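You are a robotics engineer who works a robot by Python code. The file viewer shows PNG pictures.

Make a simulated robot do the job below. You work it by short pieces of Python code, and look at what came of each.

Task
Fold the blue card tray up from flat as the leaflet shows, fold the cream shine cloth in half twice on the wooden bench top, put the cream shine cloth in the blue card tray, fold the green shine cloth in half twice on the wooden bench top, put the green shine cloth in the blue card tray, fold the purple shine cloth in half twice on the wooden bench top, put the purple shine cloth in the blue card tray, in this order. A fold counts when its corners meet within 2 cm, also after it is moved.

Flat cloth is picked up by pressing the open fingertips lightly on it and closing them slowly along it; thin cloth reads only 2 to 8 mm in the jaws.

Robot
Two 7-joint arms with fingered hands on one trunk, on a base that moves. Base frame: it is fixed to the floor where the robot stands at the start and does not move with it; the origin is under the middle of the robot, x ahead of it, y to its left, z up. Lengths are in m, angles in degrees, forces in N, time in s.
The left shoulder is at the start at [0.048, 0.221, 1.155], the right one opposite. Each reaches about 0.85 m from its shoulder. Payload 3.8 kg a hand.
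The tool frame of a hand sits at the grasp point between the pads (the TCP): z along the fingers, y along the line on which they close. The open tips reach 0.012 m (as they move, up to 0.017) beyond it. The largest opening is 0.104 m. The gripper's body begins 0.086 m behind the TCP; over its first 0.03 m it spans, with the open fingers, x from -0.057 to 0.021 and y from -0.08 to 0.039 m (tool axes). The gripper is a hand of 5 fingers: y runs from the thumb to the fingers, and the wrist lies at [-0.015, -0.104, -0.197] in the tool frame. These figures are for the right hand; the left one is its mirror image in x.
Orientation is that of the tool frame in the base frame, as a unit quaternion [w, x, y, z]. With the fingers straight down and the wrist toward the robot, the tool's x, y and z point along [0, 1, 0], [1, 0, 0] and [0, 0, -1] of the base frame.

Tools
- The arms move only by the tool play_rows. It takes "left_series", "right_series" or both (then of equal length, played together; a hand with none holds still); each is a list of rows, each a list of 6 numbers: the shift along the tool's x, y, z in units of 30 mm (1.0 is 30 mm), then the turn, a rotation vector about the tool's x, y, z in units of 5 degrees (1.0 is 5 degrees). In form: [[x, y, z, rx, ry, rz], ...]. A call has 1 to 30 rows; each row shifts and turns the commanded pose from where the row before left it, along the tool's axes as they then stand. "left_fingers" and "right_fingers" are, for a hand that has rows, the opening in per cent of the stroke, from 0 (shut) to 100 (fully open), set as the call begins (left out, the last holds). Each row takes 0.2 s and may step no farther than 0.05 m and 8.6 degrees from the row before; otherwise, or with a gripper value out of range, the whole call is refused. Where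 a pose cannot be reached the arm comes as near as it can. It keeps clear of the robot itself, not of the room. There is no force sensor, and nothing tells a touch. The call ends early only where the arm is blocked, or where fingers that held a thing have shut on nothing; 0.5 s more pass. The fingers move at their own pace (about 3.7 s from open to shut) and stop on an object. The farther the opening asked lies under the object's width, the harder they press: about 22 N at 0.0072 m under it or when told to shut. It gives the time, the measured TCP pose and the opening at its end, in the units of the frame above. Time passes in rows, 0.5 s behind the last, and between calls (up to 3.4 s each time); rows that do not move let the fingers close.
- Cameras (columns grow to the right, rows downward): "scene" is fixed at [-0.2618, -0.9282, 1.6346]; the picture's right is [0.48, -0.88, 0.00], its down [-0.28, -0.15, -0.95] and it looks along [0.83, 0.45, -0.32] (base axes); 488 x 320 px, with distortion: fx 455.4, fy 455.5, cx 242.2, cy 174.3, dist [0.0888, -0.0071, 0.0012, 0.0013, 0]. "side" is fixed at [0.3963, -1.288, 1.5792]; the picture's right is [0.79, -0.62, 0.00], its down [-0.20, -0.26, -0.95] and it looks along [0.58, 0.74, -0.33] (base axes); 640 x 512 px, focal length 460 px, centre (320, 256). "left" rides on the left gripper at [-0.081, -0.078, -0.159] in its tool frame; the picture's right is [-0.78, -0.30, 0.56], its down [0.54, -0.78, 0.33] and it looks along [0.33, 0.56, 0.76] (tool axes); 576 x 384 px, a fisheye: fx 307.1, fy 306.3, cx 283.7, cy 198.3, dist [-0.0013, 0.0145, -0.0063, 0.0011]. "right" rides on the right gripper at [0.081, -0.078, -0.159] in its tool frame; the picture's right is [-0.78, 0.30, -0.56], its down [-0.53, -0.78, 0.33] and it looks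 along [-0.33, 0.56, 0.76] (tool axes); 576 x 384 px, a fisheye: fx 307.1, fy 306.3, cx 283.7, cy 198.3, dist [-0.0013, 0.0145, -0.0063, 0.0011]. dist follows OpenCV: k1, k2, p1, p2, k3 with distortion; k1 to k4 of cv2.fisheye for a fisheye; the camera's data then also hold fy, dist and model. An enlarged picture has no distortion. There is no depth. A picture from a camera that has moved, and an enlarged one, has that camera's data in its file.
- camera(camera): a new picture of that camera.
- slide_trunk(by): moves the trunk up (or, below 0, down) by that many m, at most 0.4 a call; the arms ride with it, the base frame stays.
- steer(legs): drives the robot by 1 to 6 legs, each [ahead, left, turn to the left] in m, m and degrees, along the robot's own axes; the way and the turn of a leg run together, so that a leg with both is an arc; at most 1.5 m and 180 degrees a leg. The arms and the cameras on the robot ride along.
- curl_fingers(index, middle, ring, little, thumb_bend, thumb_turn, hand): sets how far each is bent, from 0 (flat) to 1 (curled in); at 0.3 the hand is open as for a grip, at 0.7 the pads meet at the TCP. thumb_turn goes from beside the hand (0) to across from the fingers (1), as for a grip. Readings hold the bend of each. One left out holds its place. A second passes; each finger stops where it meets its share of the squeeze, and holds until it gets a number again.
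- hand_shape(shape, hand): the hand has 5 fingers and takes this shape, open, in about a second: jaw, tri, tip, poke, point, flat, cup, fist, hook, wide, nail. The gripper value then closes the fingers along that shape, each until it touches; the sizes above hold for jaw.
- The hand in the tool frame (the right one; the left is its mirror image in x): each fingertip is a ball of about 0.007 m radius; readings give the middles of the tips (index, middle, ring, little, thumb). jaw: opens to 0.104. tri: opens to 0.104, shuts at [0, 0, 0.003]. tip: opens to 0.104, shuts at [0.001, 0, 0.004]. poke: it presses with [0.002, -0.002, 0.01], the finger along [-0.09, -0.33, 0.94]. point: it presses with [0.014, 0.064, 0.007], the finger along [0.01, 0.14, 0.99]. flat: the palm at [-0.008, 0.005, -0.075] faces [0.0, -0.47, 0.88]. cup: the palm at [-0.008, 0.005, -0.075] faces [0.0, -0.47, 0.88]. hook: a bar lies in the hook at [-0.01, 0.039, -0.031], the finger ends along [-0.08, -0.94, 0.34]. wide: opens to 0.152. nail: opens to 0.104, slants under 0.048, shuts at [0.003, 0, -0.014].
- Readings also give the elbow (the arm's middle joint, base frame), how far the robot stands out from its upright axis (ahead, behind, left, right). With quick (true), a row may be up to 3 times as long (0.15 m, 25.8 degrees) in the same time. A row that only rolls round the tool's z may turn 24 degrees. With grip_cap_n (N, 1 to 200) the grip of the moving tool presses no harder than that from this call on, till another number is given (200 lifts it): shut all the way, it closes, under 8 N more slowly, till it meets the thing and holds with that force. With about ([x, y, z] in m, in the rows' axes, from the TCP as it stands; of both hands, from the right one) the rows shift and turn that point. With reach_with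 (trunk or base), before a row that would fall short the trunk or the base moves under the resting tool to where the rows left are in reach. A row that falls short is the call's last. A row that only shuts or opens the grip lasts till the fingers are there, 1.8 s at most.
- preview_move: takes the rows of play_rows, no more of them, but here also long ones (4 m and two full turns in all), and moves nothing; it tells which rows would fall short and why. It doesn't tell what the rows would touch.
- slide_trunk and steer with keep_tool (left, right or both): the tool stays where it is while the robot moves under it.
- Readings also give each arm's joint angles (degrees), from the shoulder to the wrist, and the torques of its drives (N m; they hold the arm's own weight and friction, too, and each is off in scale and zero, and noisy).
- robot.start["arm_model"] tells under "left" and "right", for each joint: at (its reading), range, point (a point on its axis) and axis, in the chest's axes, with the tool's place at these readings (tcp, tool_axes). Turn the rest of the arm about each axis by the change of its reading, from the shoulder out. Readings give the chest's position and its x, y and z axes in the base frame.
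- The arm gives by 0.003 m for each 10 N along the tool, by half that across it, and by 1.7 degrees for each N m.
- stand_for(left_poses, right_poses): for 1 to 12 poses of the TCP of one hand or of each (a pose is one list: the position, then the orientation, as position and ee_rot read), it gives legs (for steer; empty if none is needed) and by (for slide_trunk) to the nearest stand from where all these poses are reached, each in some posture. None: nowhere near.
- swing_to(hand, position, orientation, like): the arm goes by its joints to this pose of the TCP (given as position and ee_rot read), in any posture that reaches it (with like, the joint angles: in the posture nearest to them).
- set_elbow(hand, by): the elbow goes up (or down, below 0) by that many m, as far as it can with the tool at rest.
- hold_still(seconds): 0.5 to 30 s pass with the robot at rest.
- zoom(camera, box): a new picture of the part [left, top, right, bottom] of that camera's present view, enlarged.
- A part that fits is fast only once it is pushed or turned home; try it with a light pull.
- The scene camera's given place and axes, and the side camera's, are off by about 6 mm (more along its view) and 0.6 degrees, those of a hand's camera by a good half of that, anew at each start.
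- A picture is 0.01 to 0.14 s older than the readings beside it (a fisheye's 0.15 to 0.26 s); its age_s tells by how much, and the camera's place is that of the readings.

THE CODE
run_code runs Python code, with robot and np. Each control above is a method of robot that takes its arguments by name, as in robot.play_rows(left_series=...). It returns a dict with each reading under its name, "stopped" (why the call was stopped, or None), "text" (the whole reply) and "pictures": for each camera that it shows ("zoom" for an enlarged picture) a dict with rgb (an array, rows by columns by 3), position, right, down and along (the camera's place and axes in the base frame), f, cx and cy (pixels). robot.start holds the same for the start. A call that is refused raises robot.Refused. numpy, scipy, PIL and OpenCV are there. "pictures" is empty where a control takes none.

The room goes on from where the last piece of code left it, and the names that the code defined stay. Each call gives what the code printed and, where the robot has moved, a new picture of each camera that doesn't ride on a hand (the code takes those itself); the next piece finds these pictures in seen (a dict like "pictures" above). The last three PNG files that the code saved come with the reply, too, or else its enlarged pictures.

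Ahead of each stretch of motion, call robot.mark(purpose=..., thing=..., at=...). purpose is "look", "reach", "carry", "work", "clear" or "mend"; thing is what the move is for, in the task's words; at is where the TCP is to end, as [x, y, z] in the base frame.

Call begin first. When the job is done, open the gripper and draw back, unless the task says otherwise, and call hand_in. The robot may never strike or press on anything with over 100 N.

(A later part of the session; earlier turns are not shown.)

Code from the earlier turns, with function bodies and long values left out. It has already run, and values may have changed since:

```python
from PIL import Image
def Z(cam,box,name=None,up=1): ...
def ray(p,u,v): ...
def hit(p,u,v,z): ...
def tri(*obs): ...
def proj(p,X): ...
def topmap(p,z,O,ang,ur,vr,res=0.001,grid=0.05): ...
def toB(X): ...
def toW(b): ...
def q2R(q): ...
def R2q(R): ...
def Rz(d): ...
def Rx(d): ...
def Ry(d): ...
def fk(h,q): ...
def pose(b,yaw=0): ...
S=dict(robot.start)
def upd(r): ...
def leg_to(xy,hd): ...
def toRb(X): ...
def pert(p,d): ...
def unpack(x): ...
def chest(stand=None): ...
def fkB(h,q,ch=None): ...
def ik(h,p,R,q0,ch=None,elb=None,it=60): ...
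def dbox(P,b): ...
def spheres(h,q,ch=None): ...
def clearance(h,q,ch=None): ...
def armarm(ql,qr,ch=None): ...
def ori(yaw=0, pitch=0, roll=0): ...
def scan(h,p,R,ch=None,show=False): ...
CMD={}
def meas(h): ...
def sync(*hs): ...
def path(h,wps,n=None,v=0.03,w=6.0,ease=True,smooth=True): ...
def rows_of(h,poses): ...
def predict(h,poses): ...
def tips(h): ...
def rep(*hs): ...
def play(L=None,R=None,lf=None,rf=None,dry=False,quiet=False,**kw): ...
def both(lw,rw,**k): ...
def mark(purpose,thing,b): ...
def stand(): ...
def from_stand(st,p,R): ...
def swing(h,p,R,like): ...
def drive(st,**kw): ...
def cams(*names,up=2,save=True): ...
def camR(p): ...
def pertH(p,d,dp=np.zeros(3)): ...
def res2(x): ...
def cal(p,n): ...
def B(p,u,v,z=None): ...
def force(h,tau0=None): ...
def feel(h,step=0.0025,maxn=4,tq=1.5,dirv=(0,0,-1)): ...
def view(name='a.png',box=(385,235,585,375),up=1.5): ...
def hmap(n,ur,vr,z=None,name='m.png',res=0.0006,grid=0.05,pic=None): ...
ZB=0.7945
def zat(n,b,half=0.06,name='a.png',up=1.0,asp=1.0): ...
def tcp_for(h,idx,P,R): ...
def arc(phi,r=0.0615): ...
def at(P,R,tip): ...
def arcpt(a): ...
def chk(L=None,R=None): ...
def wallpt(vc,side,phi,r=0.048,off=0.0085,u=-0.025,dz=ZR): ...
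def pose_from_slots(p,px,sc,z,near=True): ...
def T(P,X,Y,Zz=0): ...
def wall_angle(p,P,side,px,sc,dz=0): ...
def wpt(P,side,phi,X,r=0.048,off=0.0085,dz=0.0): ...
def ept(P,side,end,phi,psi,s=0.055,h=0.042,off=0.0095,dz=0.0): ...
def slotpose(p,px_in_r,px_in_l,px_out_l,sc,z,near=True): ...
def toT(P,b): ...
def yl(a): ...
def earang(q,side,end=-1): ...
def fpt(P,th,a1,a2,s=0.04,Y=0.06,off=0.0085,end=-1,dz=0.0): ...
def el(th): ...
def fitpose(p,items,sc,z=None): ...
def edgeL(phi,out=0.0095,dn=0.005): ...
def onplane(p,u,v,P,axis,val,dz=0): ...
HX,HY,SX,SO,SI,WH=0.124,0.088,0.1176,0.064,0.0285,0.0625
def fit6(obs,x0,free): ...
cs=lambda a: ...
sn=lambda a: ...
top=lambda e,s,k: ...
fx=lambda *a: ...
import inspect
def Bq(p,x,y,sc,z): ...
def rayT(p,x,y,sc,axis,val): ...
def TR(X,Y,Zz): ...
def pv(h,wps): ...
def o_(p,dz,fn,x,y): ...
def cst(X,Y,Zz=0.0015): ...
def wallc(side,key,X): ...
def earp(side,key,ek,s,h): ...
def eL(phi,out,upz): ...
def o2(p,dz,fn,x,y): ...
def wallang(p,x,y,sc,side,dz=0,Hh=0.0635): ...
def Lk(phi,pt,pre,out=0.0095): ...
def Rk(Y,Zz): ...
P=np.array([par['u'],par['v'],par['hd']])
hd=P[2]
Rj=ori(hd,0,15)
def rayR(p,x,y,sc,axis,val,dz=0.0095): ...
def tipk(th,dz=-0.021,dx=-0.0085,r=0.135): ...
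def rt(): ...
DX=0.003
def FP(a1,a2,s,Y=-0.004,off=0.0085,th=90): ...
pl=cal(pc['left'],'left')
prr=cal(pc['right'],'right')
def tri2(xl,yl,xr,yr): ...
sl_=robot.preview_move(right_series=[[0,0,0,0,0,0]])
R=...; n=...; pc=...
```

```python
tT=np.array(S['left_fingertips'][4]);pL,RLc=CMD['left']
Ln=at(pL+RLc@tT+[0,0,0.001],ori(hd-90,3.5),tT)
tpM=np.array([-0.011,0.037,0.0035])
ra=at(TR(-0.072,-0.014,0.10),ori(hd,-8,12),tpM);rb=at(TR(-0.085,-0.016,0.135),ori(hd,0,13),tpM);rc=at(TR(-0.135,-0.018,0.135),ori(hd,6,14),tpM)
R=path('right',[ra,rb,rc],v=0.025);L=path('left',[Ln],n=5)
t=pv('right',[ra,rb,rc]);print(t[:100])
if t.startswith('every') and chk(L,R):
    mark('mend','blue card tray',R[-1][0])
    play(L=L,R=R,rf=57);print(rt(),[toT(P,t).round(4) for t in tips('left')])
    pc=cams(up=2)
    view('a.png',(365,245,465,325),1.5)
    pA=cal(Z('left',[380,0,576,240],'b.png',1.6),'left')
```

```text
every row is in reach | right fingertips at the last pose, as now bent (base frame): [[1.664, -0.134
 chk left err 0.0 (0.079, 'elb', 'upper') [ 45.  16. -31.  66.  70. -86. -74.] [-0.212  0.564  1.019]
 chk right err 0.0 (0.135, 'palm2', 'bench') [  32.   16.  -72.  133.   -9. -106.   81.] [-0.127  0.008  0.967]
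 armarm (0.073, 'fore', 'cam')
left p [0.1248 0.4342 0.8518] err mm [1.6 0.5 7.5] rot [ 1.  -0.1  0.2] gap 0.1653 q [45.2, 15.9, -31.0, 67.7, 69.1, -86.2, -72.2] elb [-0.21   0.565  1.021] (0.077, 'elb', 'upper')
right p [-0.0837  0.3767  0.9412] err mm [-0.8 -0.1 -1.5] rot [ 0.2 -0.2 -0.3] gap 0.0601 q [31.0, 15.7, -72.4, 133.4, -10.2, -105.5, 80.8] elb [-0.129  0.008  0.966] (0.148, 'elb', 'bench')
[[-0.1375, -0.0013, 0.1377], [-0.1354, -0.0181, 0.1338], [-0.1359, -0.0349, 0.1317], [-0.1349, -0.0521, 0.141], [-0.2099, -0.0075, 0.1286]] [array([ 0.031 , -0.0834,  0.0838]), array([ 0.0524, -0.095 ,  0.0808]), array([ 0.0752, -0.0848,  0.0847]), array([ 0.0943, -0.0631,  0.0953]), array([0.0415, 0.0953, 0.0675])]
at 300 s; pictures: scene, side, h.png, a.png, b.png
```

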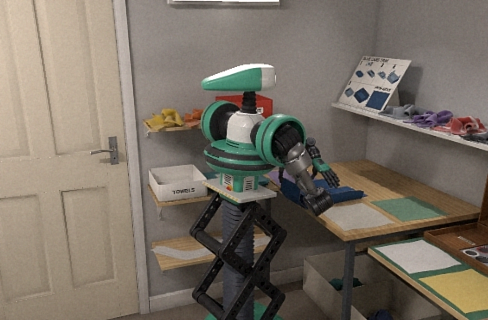

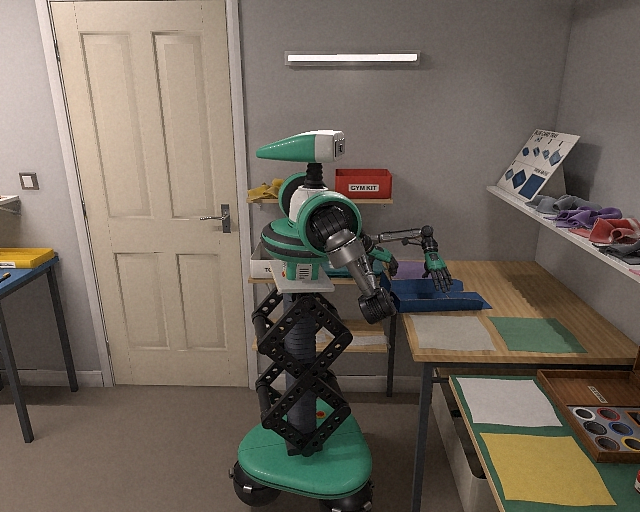

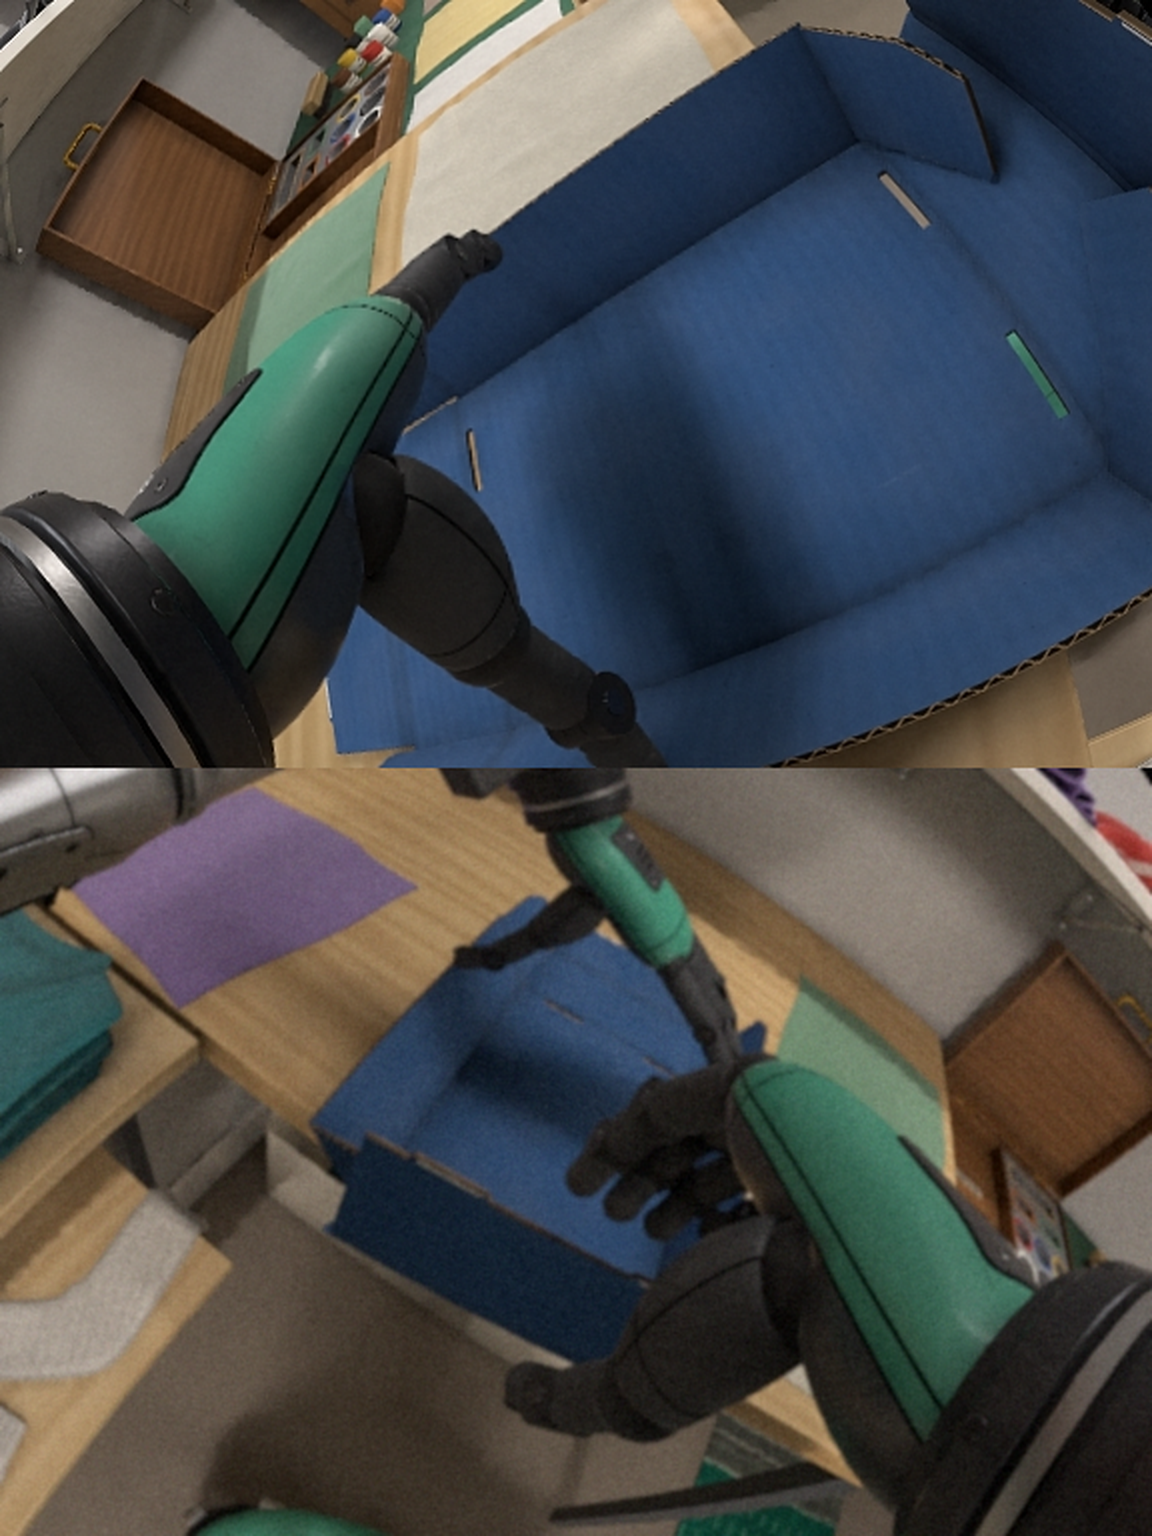

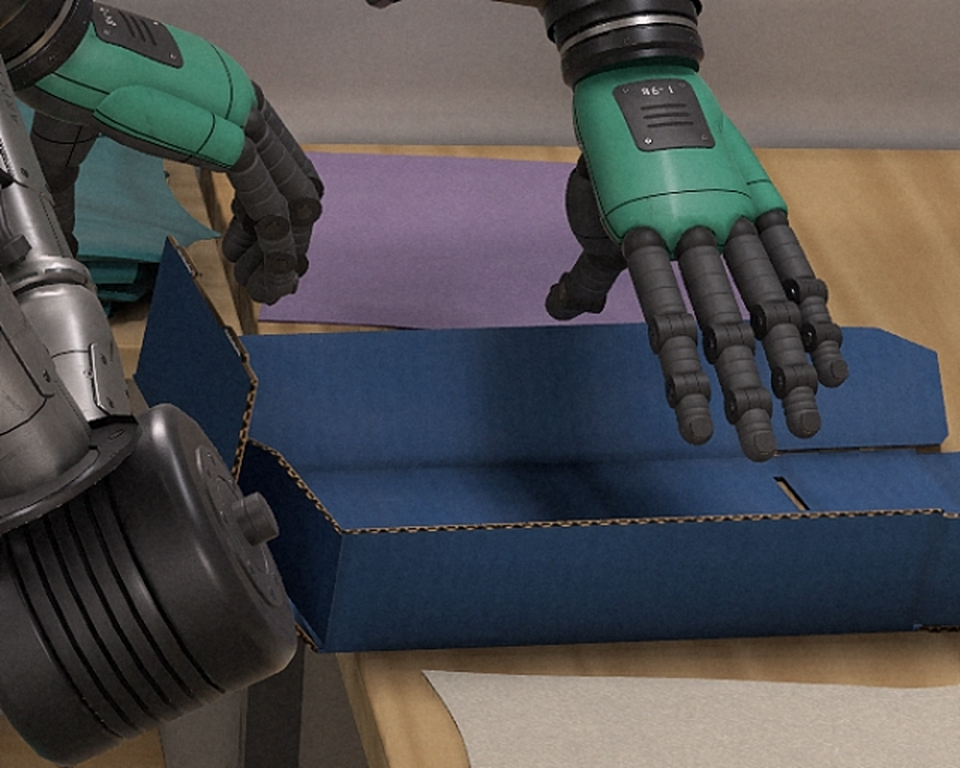

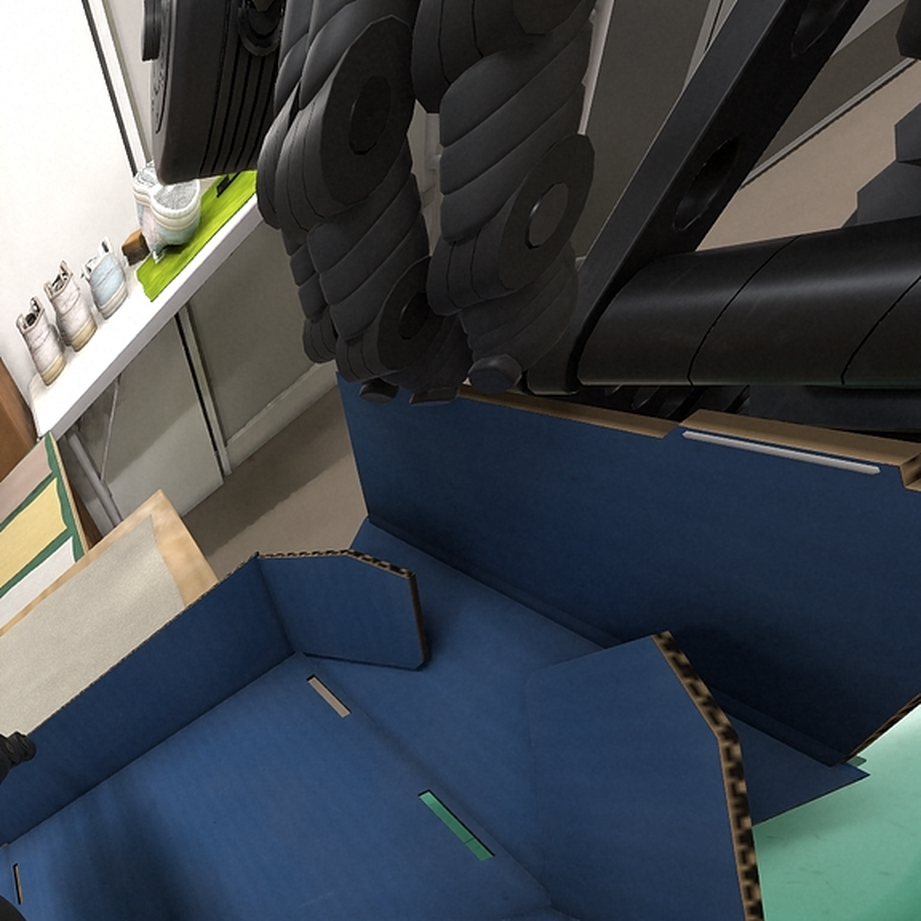

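```python
pl=cal(pc['left'],'left');prr=cal(pc['right'],'right')
obs=[o2(pl,0,cst(-SX,-SO),882,174),o2(pl,0,cst(-SX,-SI),926,225),o2(pl,0,cst(-SX,SI),1011,333),o2(pl,0,cst(-SX,SO),1064,416),o2(pl,0,cst(SX,-SO),471,431),o2(pl,0,cst(SX,-SI),478,490)]
par=fit6(obs,dict(u=P[0],v=P[1],z=0.0007,hd=P[2],pitch=0,roll=0),['u','v','hd','z']);P=np.array([par['u'],par['v'],par['hd']]);hd=P[2]
print('walls',wallang(pl,798,27,2,-1),wallang(pl,1152,592,2,1),wallang(pl,800,762,2,1))
print('hinge2 right',rayR(pA,362,520,1.6,1,-0.0895,0),'tip right',rayR(pA,337,375,1.6,1,-0.0835,0))
print('tip left by right cam',rayR(prr,366,1137-768,2,2,0.112),'hinge2 left',rayR(prr,328,1228-768,2,2,0.05))
def triA(pa,xa,ya,sa,xr,yr):
    a1=toT(P,toB(pa['position']));d1=toT(P,B(pa,xa/sa,ya/sa,ZB))-a1
    a2=toT(P,toB(prr['position'])-[0,0,.0095]);d2=toT(P,B(prr,xr/2,(yr-768)/2,ZB)-[0,0,.0095])-a2
    t=np.linalg.lstsq(np.c_[d1,-d2],a2-a1,rcond=None)[0];return (a1+t[0]*d1).round(4),(a2+t[1]*d2).round(4)
print('hinge2 left tri',triA(pA,868,773,1.6,328,1228),'tab',triA(pA,685,420,1.6,490,1197))
o3=[o_(pA,0,earp(-1,'pr','er',0.079,0.05),413,574),o_(pA,0,earp(-1,'pr','er',0.079,0.008),428,664),o_(pA,0,earp(1,'pl','el',0.079,0.05),662,634),o_(pA,0,earp(1,'pl','el',0.079,0.008),530,675),o_(pA,0,wallc(-1,'pr',-HX+0.002),258,555)]
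x0=dict(par);x0.update(pl=55,pr=60,el=76,er=76);pe=fit6(o3,x0,['pl','pr','el','er'])
print(np.round(earp(-1,'pr','er',0.079,0.05)(pe),4),np.round(earp(1,'pl','el',0.079,0.05)(pe),4))
```

```text
{'u': 0.0894, 'v': 0.3974, 'z': 0.0004, 'hd': 6.836, 'pitch': 0.0, 'roll': 0.0} res mm [-0.1  0.4  0.8  0.8 -0.3 -0.1  0.1 -0.8 -1.  -0.2  0.4  0. ]
walls (array([-0.1201, -0.1063,  0.0608]), np.float64(73.2)) (array([-0.0998,  0.1259,  0.051 ]), np.float64(53.4)) (array([-0.0033,  0.1259,  0.0509]), np.float64(53.3))
hinge2 right [-0.1629 -0.0895  0.0518] tip right [-0.153  -0.0835  0.1162]
tip left by right cam [-0.1513  0.0812  0.112 ] hinge2 left [-0.1623  0.0867  0.05  ]
hinge2 left tri (array([-0.1642,  0.0891,  0.0524]), array([-0.1633,  0.0863,  0.0522])) tab (array([-0.153 ,  0.0306,  0.1199]), array([-0.1532,  0.0311,  0.1198]))
{'u': 0.0894, 'v': 0.3974, 'z': 0.0004, 'hd': 6.836, 'pitch': 0.0, 'roll': 0.0, 'pl': 58.0525, 'pr': 76.522, 'el': 70.95, 'er': 73.1727} res mm [ 1.  -0.3 -2.1 -0.9 -0.9  1.6  2.9  5.1  3.2 -0.8]
[-0.1449 -0.0261  0.0662] [-0.1478  0.0511  0.0819]
at 300 s; pictures: none, as the robot has not moved
```

```python
tipJT=np.array([0,-0.0585,0.002]);tipJM=np.array([0.011,0.0586,0.0035])
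RA=ori(hd-90,-17)
pfin,_=at(T(P,0.062,0.027,0.009),RA,tipJM)
print('thumb at',toT(P,pfin+RA@tipJT).round(4))
mark('mend','blue card tray',pfin)
upd(robot.hand_shape(shape='jaw',hand='left'))
a1=at(T(P,0.05,0.11,0.078),ori(hd-90,-5),tipJT);a2=(pfin+[0,0,0.026],RA);a3=(pfin+[0,0,0.002],RA)
L=path('left',[a1,a2,a3],v=0.02)
if chk(L,None):
    play(L=L);play(L=[(pfin+[0,0,-0.003],RA),(pfin+[0,0,-0.007],RA)])
    print([toT(P,t).round(4) for t in tips('left')])
    pc=cams(up=2)
```

```text
thumb at [0.051  0.1385 0.0447]
 chk left err 0.0 (0.054, 'elb', 'upper') [ 52.  15. -41.  60.  58. -88. -73.] [-0.187  0.565  1.045]
 armarm (0.078, 'elb', 'cam')
left p [0.1315 0.4856 0.8357] err mm [1.3 0.7 8.2] rot [ 0.9 -0.1  0.3] gap 0.095 q [52.9, 15.6, -41.0, 61.6, 57.2, -89.4, -71.9] elb [-0.186  0.566  1.047] (0.058, 'elb', 'upper')
left p [0.132  0.4845 0.8293] err mm [ 1.8 -0.4 10.8] rot [ 0.6 -0.3  0.1] gap 0.0947 q [52.6, 15.2, -41.0, 60.6, 57.2, -88.4, -72.8] elb [-0.186  0.565  1.046] (0.061, 'elb', 'upper')
[array([0.0463, 0.0254, 0.0129]), array([0.0638, 0.0271, 0.012 ]), array([0.0802, 0.0241, 0.0157]), array([0.096 , 0.0212, 0.0344]), array([0.0525, 0.1378, 0.0496])]
at 303 s; pictures: scene, side, h.png
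```

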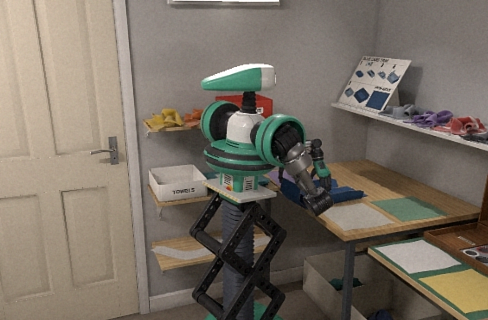

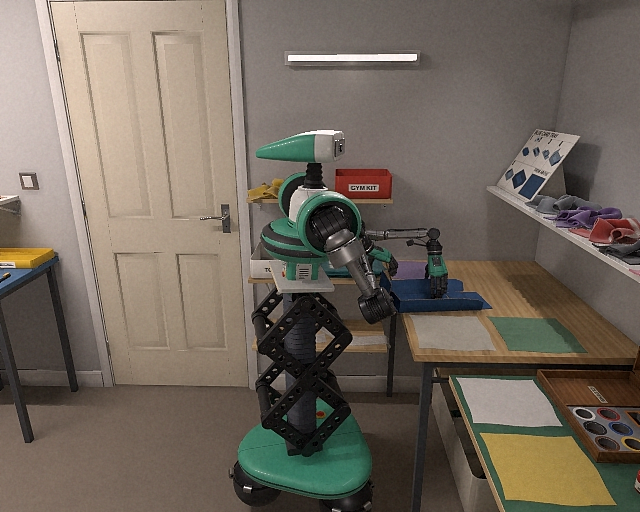

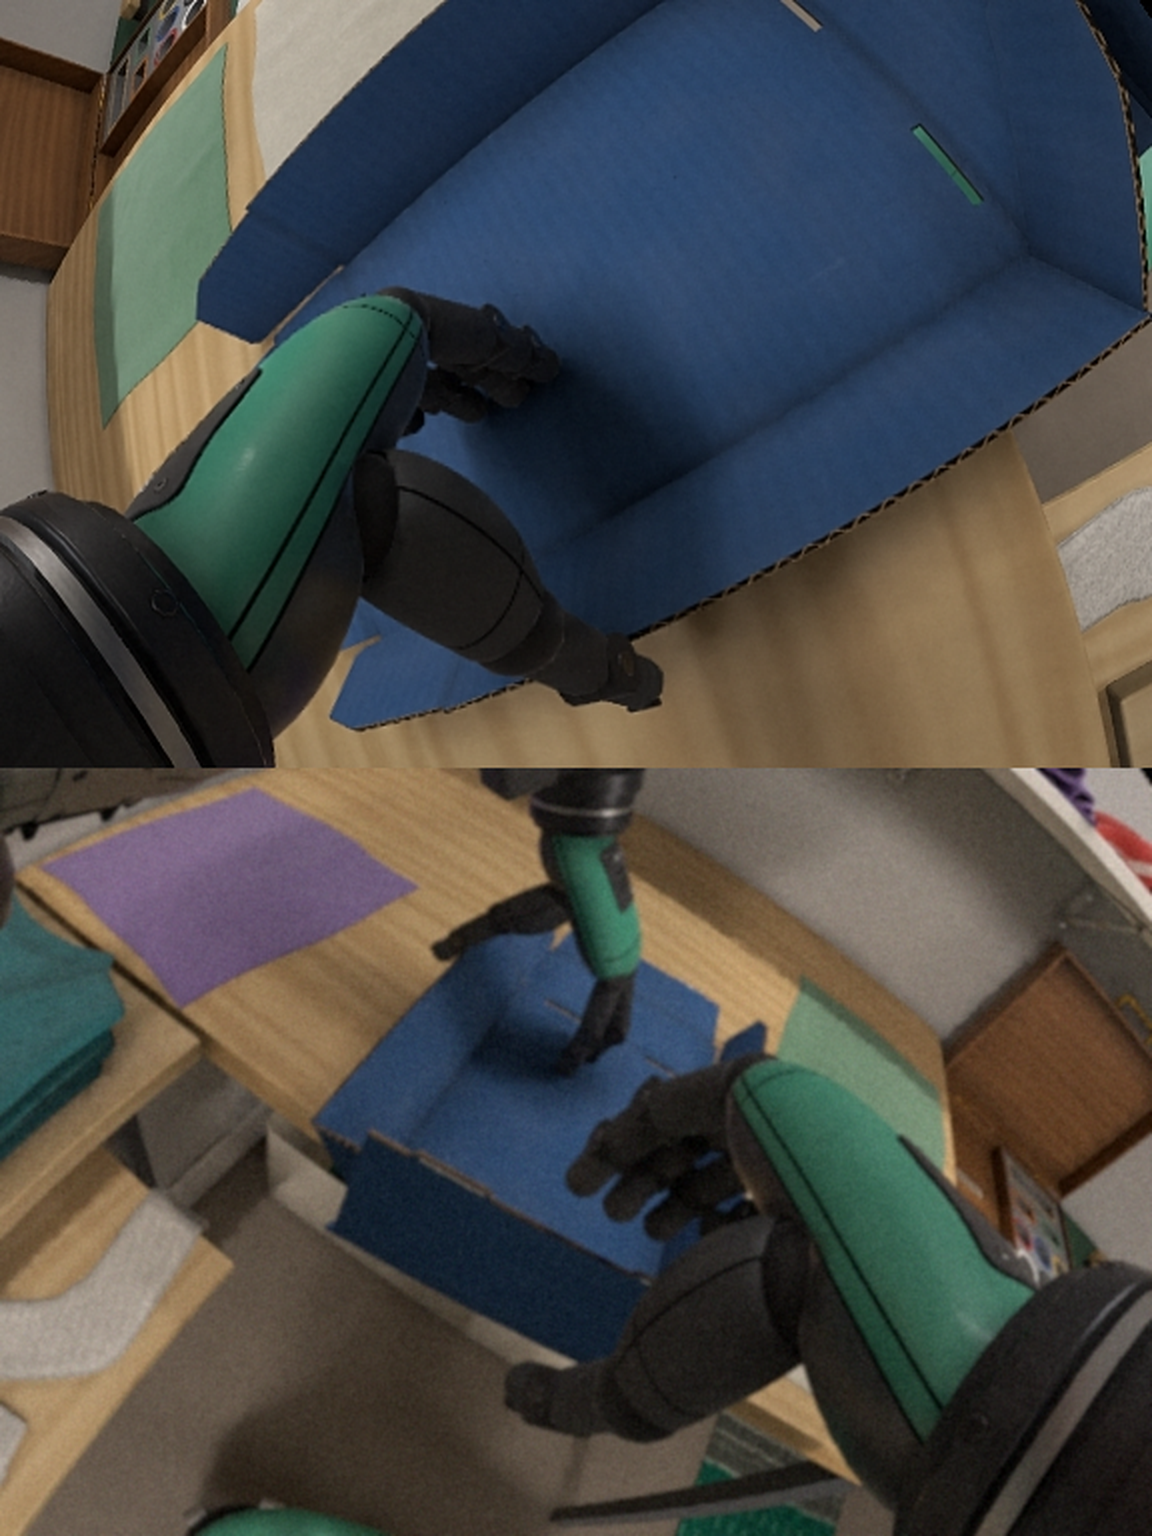

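```python
mark('mend','blue card tray',CMD['left'][0])
upd(robot.curl_fingers(thumb_bend=0.60,hand='left'))
print(S['left_bend']);rep('left')
tpM=np.array([-0.0105,0.037,0.0035])
rd=at(TR(-0.168,-0.018,0.134),ori(hd,6,14),tpM);re=at(TR(-0.174,-0.018,0.108),ori(hd,8,13),tpM)
t=pv('right',[rd,re]);print(t[:250])
if t.startswith('every'):
    mark('reach','blue card tray',re[0])
    play(R=path('right',[rd,re],v=0.015))
else: upd(robot.hold_still(seconds=1))
print(S['left_bend']);rep('left');print(rt(),[toT(P,t).round(4) for t in tips('left')])
pc=cams(up=2)
view('a.png',(365,245,465,325),1.5)
```

```text
[0.32, 0.28, 0.3, 0.3, 0.62, 0.97]
left p [0.1324 0.486  0.8292] err mm [ 2.1  1.1 10.7] rot [ 0.1 -0.4  0.1] gap 0.0482 q [52.6, 15.4, -40.7, 60.6, 57.5, -88.4, -73.1] elb [-0.186  0.565  1.046] (0.06, 'elb', 'upper')
right hand would fall short: row 1, 2 (row 1: the arm would meet the robot's body; short by 0.01 m and 1.0 degrees; the last pose is in reach with the trunk moved by 0.05 m; with reach_with the robot looks for a place from which the rows are in reach
[0.32, 0.28, 0.3, 0.3, 0.59, 0.97]
left p [0.1323 0.4862 0.8295] err mm [ 2.1  1.3 11. ] rot [ 0.4 -0.4  0.1] gap 0.0696 q [52.6, 15.3, -40.8, 60.6, 57.3, -88.5, -73.0] elb [-0.186  0.565  1.046] (0.06, 'elb', 'upper')
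[[-0.1399, 0.0093, 0.1379], [-0.1368, -0.0073, 0.134], [-0.1362, -0.0241, 0.1319], [-0.1342, -0.0412, 0.1412], [-0.2117, -0.0012, 0.1288]] [array([0.0469, 0.027 , 0.0133]), array([0.0643, 0.0246, 0.0131]), array([0.0808, 0.0257, 0.0161]), array([0.0965, 0.0229, 0.0349]), array([0.0486, 0.109 , 0.0376])]
at 306 s; pictures: scene, side, h.png, a.png
```

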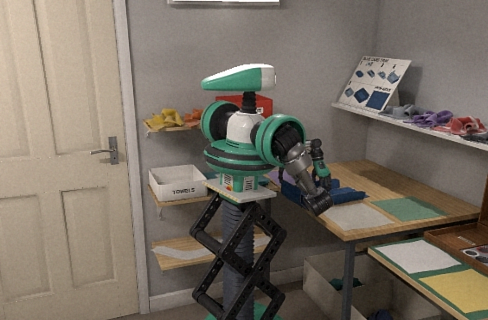

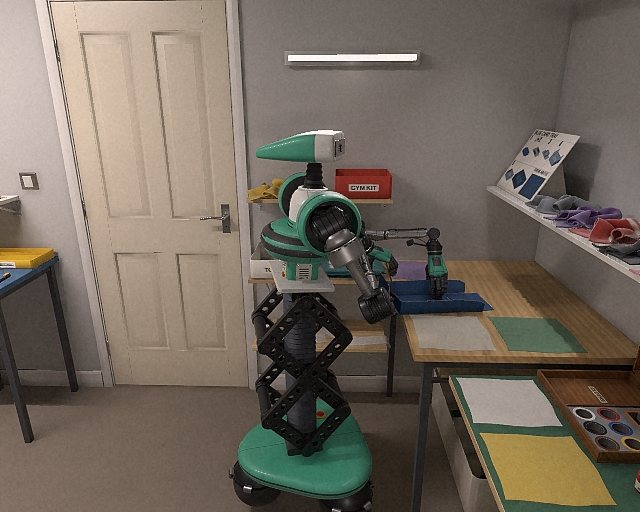

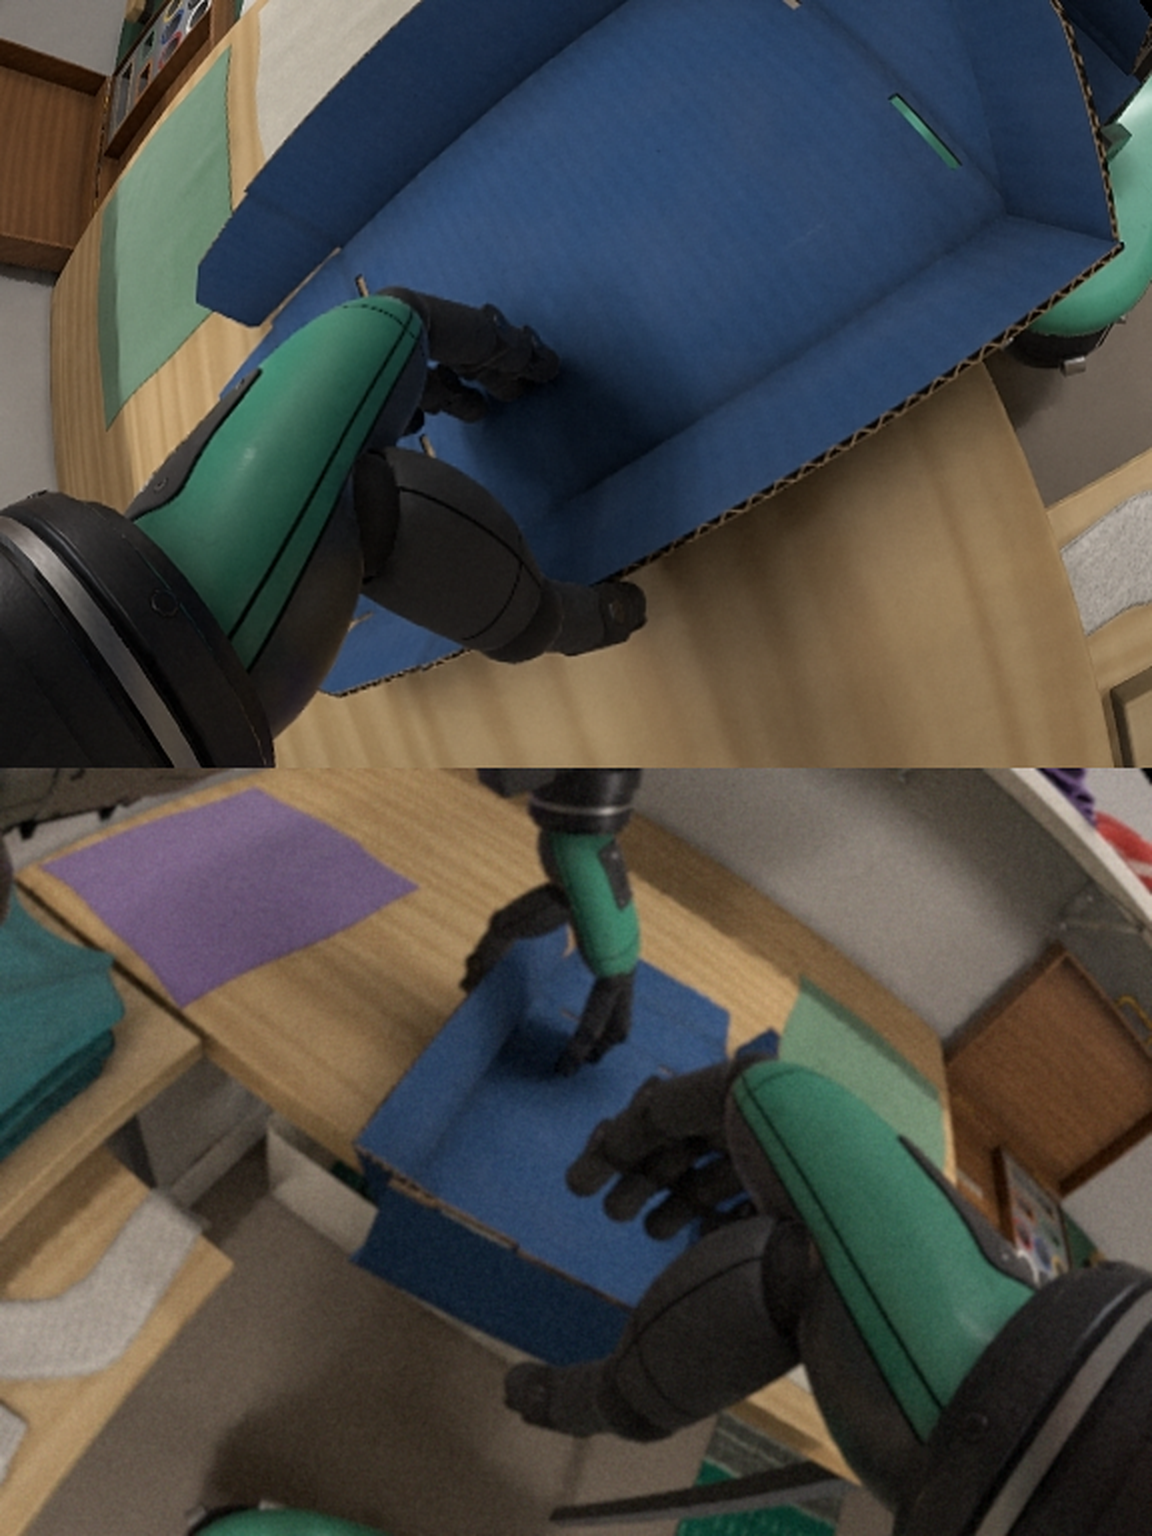

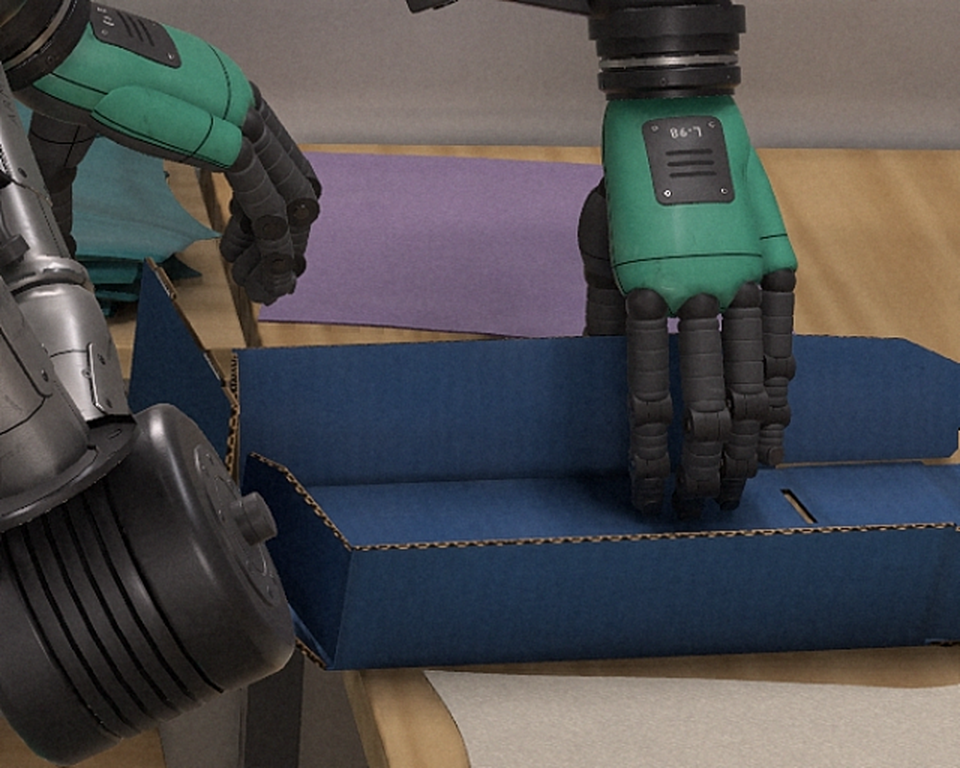

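```python
src=inspect.getsource(play).replace("rep(*seq);sync(*seq)","rep();sync()")
exec(src)
sync('left')
pl=cal(pc['left'],'left')
obs=[o2(pl,0,cst(-SX,-SI),795,6),o2(pl,0,cst(-SX,SI),894,96),o2(pl,0,cst(-SX,SO),956,166),o2(pl,0,cst(SX,-SO),359,277),o2(pl,0,cst(SX,SI),424,437)]
par=fit6(obs,dict(u=P[0],v=P[1],z=0.0005,hd=P[2],pitch=0,roll=0),['u','v','hd','z']);P=np.array([par['u'],par['v'],par['hd']])
print(toT(P,CMD['left'][0]).round(4),wallang(pl,1120,247,2,1),wallang(pl,600,582,2,1))
p0,R0_=CMD['left']
for d in([0.04,0.02,0],[0.055,0.02,0],[0.07,0.02,0]): 
    chk(path('left',[(p0+d,ori(8-90,-15))]),None)
```

```text
{'u': 0.0897, 'v': 0.3844, 'z': 0.0005, 'hd': 7.6895, 'pitch': 0.0, 'roll': 0.0} res mm [ 0.9  0.6 -0.7 -0.1  0.1 -0.5 -0.3  0.3 -0.1 -0.2]
[0.0559 0.0952 0.0335] (array([-0.1198,  0.122 ,  0.0536]), np.float64(57.6)) (array([0.048 , 0.12  , 0.0549]), np.float64(59.8))
 chk left err 0.0 (0.06, 'elb', 'upper') [ 63.   8. -40.  35.  59. -84. -84.] [-0.146  0.538  1.089]
 armarm (0.041, 'elb', 'cam')
 chk left err 0.0001 (0.062, 'elb', 'upper') [ 73.  -0. -39.  13.  59. -79. -93.] [-0.118  0.503  1.134]
 armarm (0.02, 'elb', 'cam')
 chk left err 0.0142 (0.061, 'elb', 'upper') [ 69.   3. -40.  22.  59. -81. -89.] [-0.127  0.515  1.117]
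 armarm (0.017, 'elb', 'cam')
at 306 s; pictures: none, as the robot has not moved
```

```python
p0,R0_=CMD['left']
mark('mend','blue card tray',p0)
play(L=[(p0+[0,0.002,0.001],R0_)]*12,lf=0,grip_cap_n=15)
print(S['left_finger_gap'],[toT(P,t).round(4) for t in tips('left')])
cams('left',up=1.5);Image.open('h.png').save('h1.png')
if 0.0005<S['left_finger_gap']<0.012:
    p0,R0_=CMD['left'];pn=p0+[0.031,0.016,-0.001]
    mark('carry','blue card tray',pn)
    play(L=path('left',[(pn,R0_)],n=5))
    pc=cams(up=2);view('a.png',(365,245,485,335),1.5)
```

```text
left p [0.1321 0.4872 0.8277] err mm [-0.3 -1.1 -2.8] rot [0.5 0.3 0.1] gap 0.0271 q [52.6, 15.4, -41.1, 60.4, 57.1, -88.5, -72.8] elb [-0.186  0.565  1.046] (0.06, 'elb', 'upper')
0.0271 [array([0.0494, 0.0887, 0.0247]), array([0.0667, 0.0805, 0.0228]), array([0.0831, 0.0814, 0.0271]), array([0.0989, 0.0779, 0.0389]), array([0.0561, 0.1289, 0.0393])]
at 309 s; pictures: scene, side, h.png, h1.png
```

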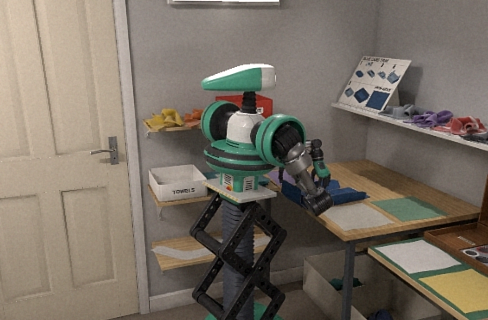

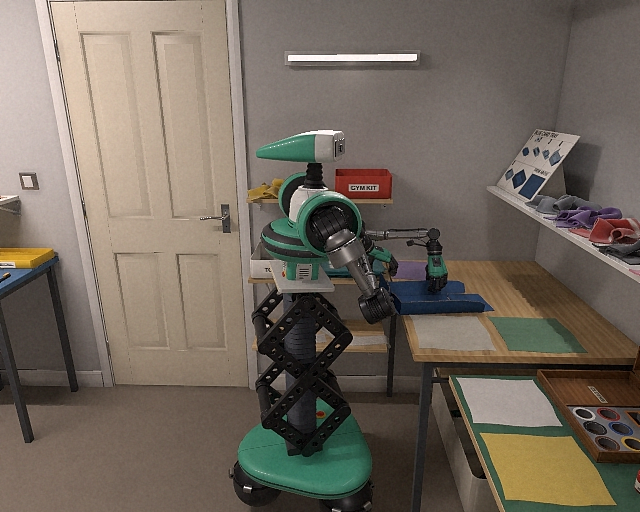

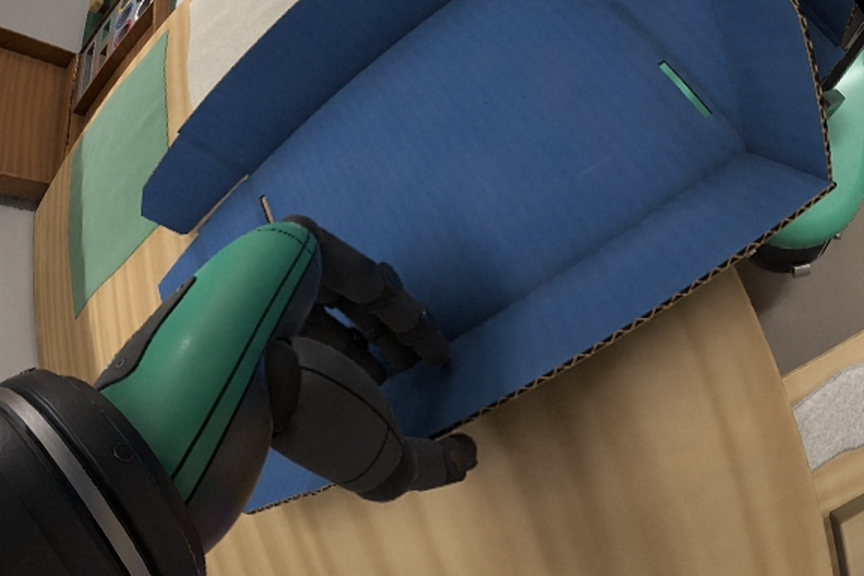

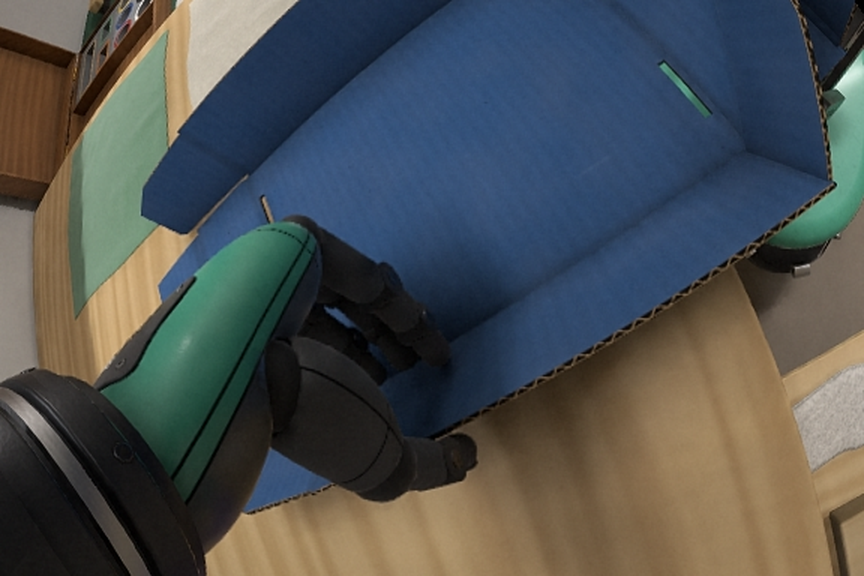

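```python
r=robot.camera(camera='left');print(r['text'][:600]);
if 'left_position' in r: upd(r)
rep('left');print([toT(P,t).round(4) for t in tips('left')])
pc=cams(up=2);view('a.png',(365,245,485,335),1.5)
```

```text
taken
left p [0.1321 0.4872 0.8277] err mm [-0.3 -1.1 -2.8] rot [0.5 0.3 0.1] gap 0.0271 q [52.6, 15.4, -41.1, 60.4, 57.1, -88.5, -72.8] elb [-0.186  0.565  1.046] (0.06, 'elb', 'upper')
[array([0.0494, 0.0887, 0.0247]), array([0.0667, 0.0805, 0.0228]), array([0.0831, 0.0814, 0.0271]), array([0.0989, 0.0779, 0.0389]), array([0.0561, 0.1289, 0.0393])]
at 309 s; pictures: h.png, a.png
```

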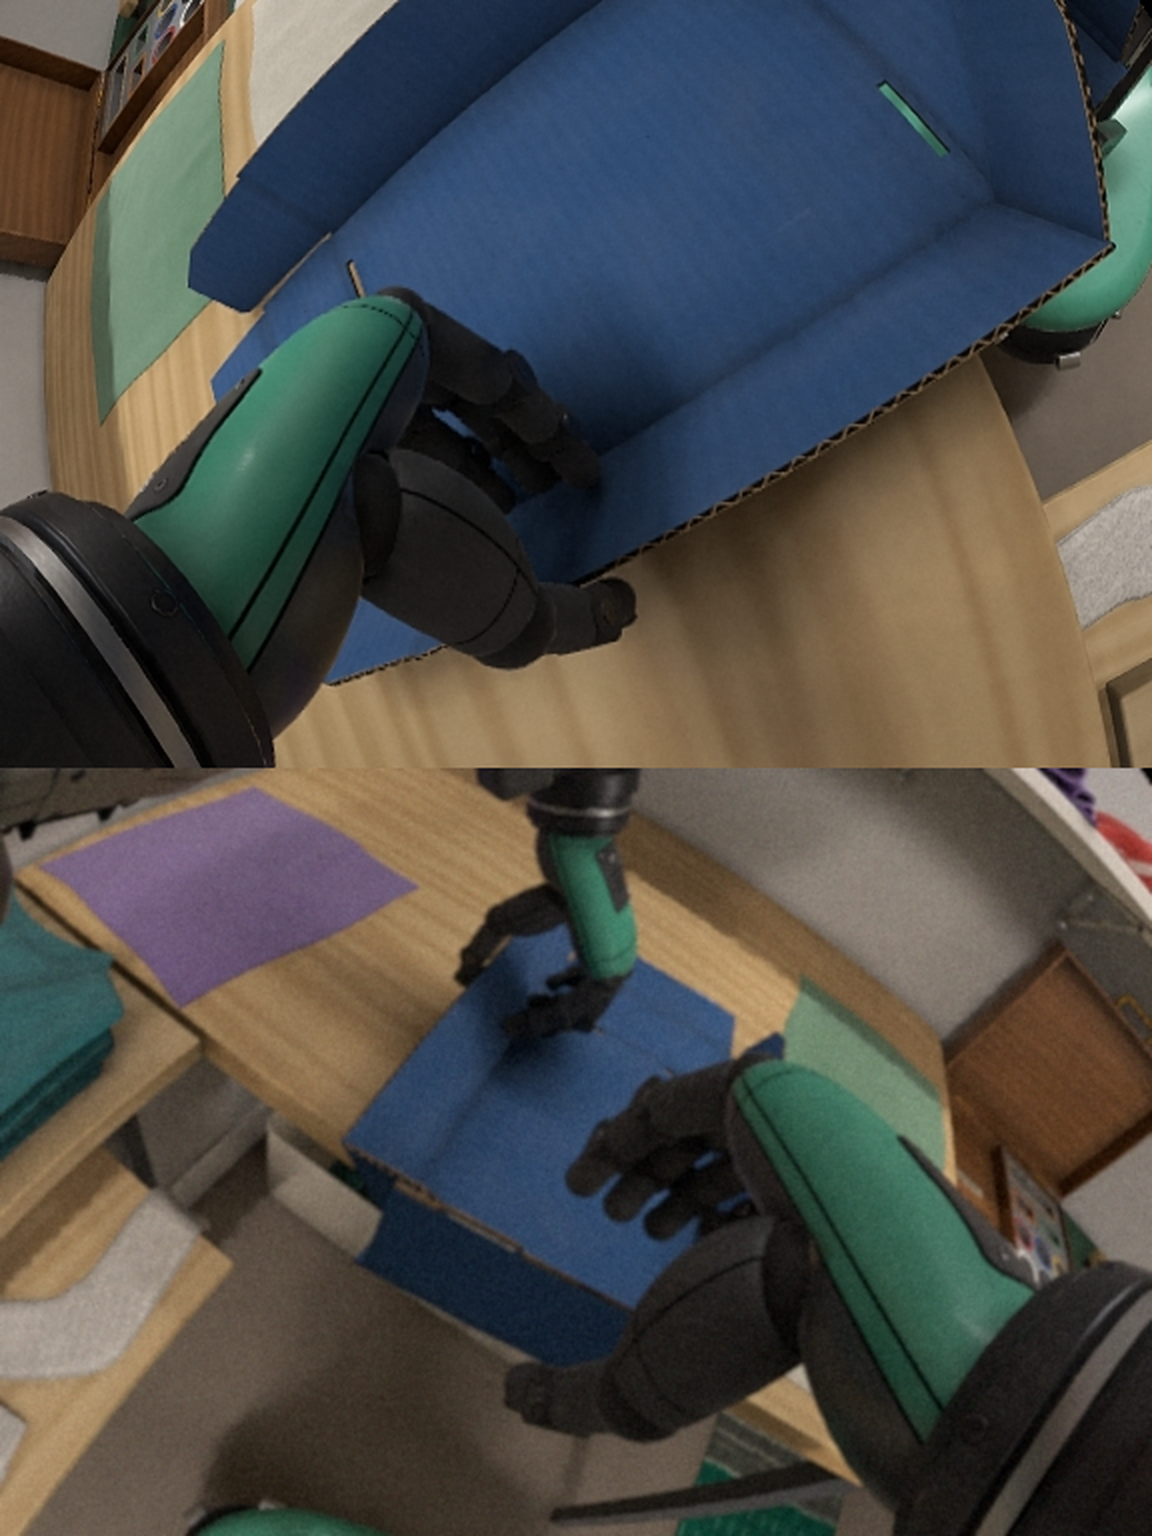

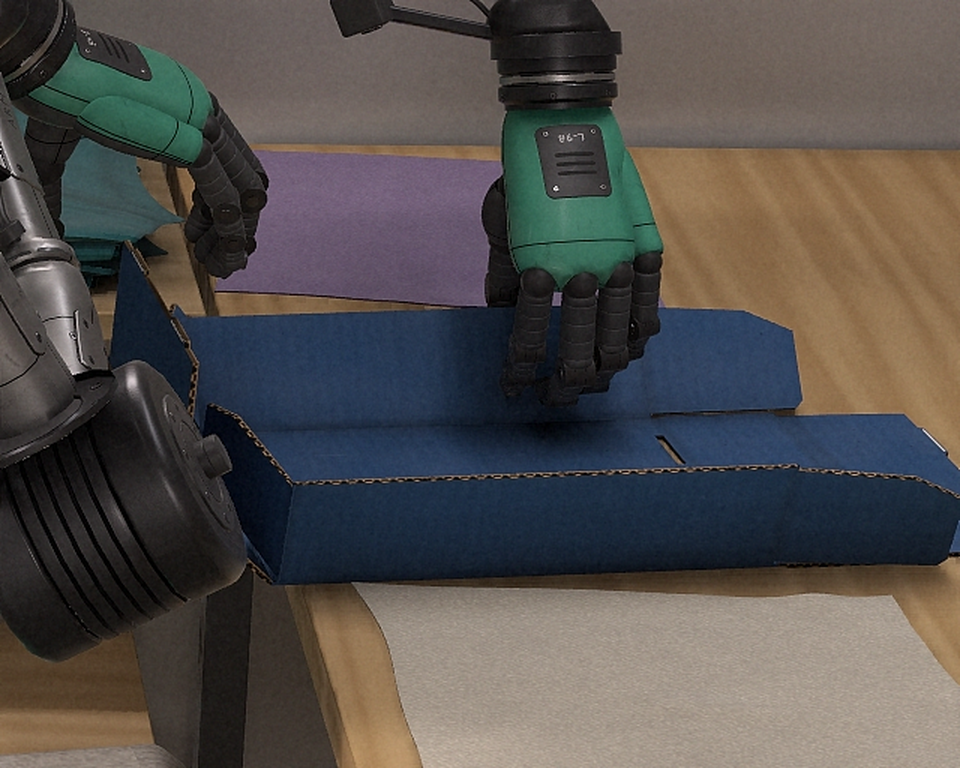

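```python
sync('left');p0,R0_=CMD['left'];pn=p0+[0,0.007,0]
mark('mend','blue card tray',pn)
play(L=path('left',[(pn,R0_)],n=2)+[(pn,R0_)]*6,lf=0)
print(S['left_finger_gap'],S['left_bend'],[toT(P,t).round(4) for t in tips('left')])
pc=cams(up=2)
```

```text
left p [0.1322 0.4915 0.8327] err mm [ 0.1 -2.7  5. ] rot [-0.6 -0.4 -0.2] gap 0.0129 q [52.9, 15.9, -40.5, 60.4, 57.8, -88.8, -73.7] elb [-0.187  0.568  1.048] (0.057, 'elb', 'upper')
0.0129 [0.71, 0.7, 0.71, 0.71, 0.58, 1.0] [array([0.0508, 0.0975, 0.0327]), array([0.0688, 0.0945, 0.0307]), array([0.084 , 0.0973, 0.0359]), array([0.0986, 0.0919, 0.0474]), array([0.0564, 0.1213, 0.0416])]
at 311 s; pictures: scene, side, h.png
```

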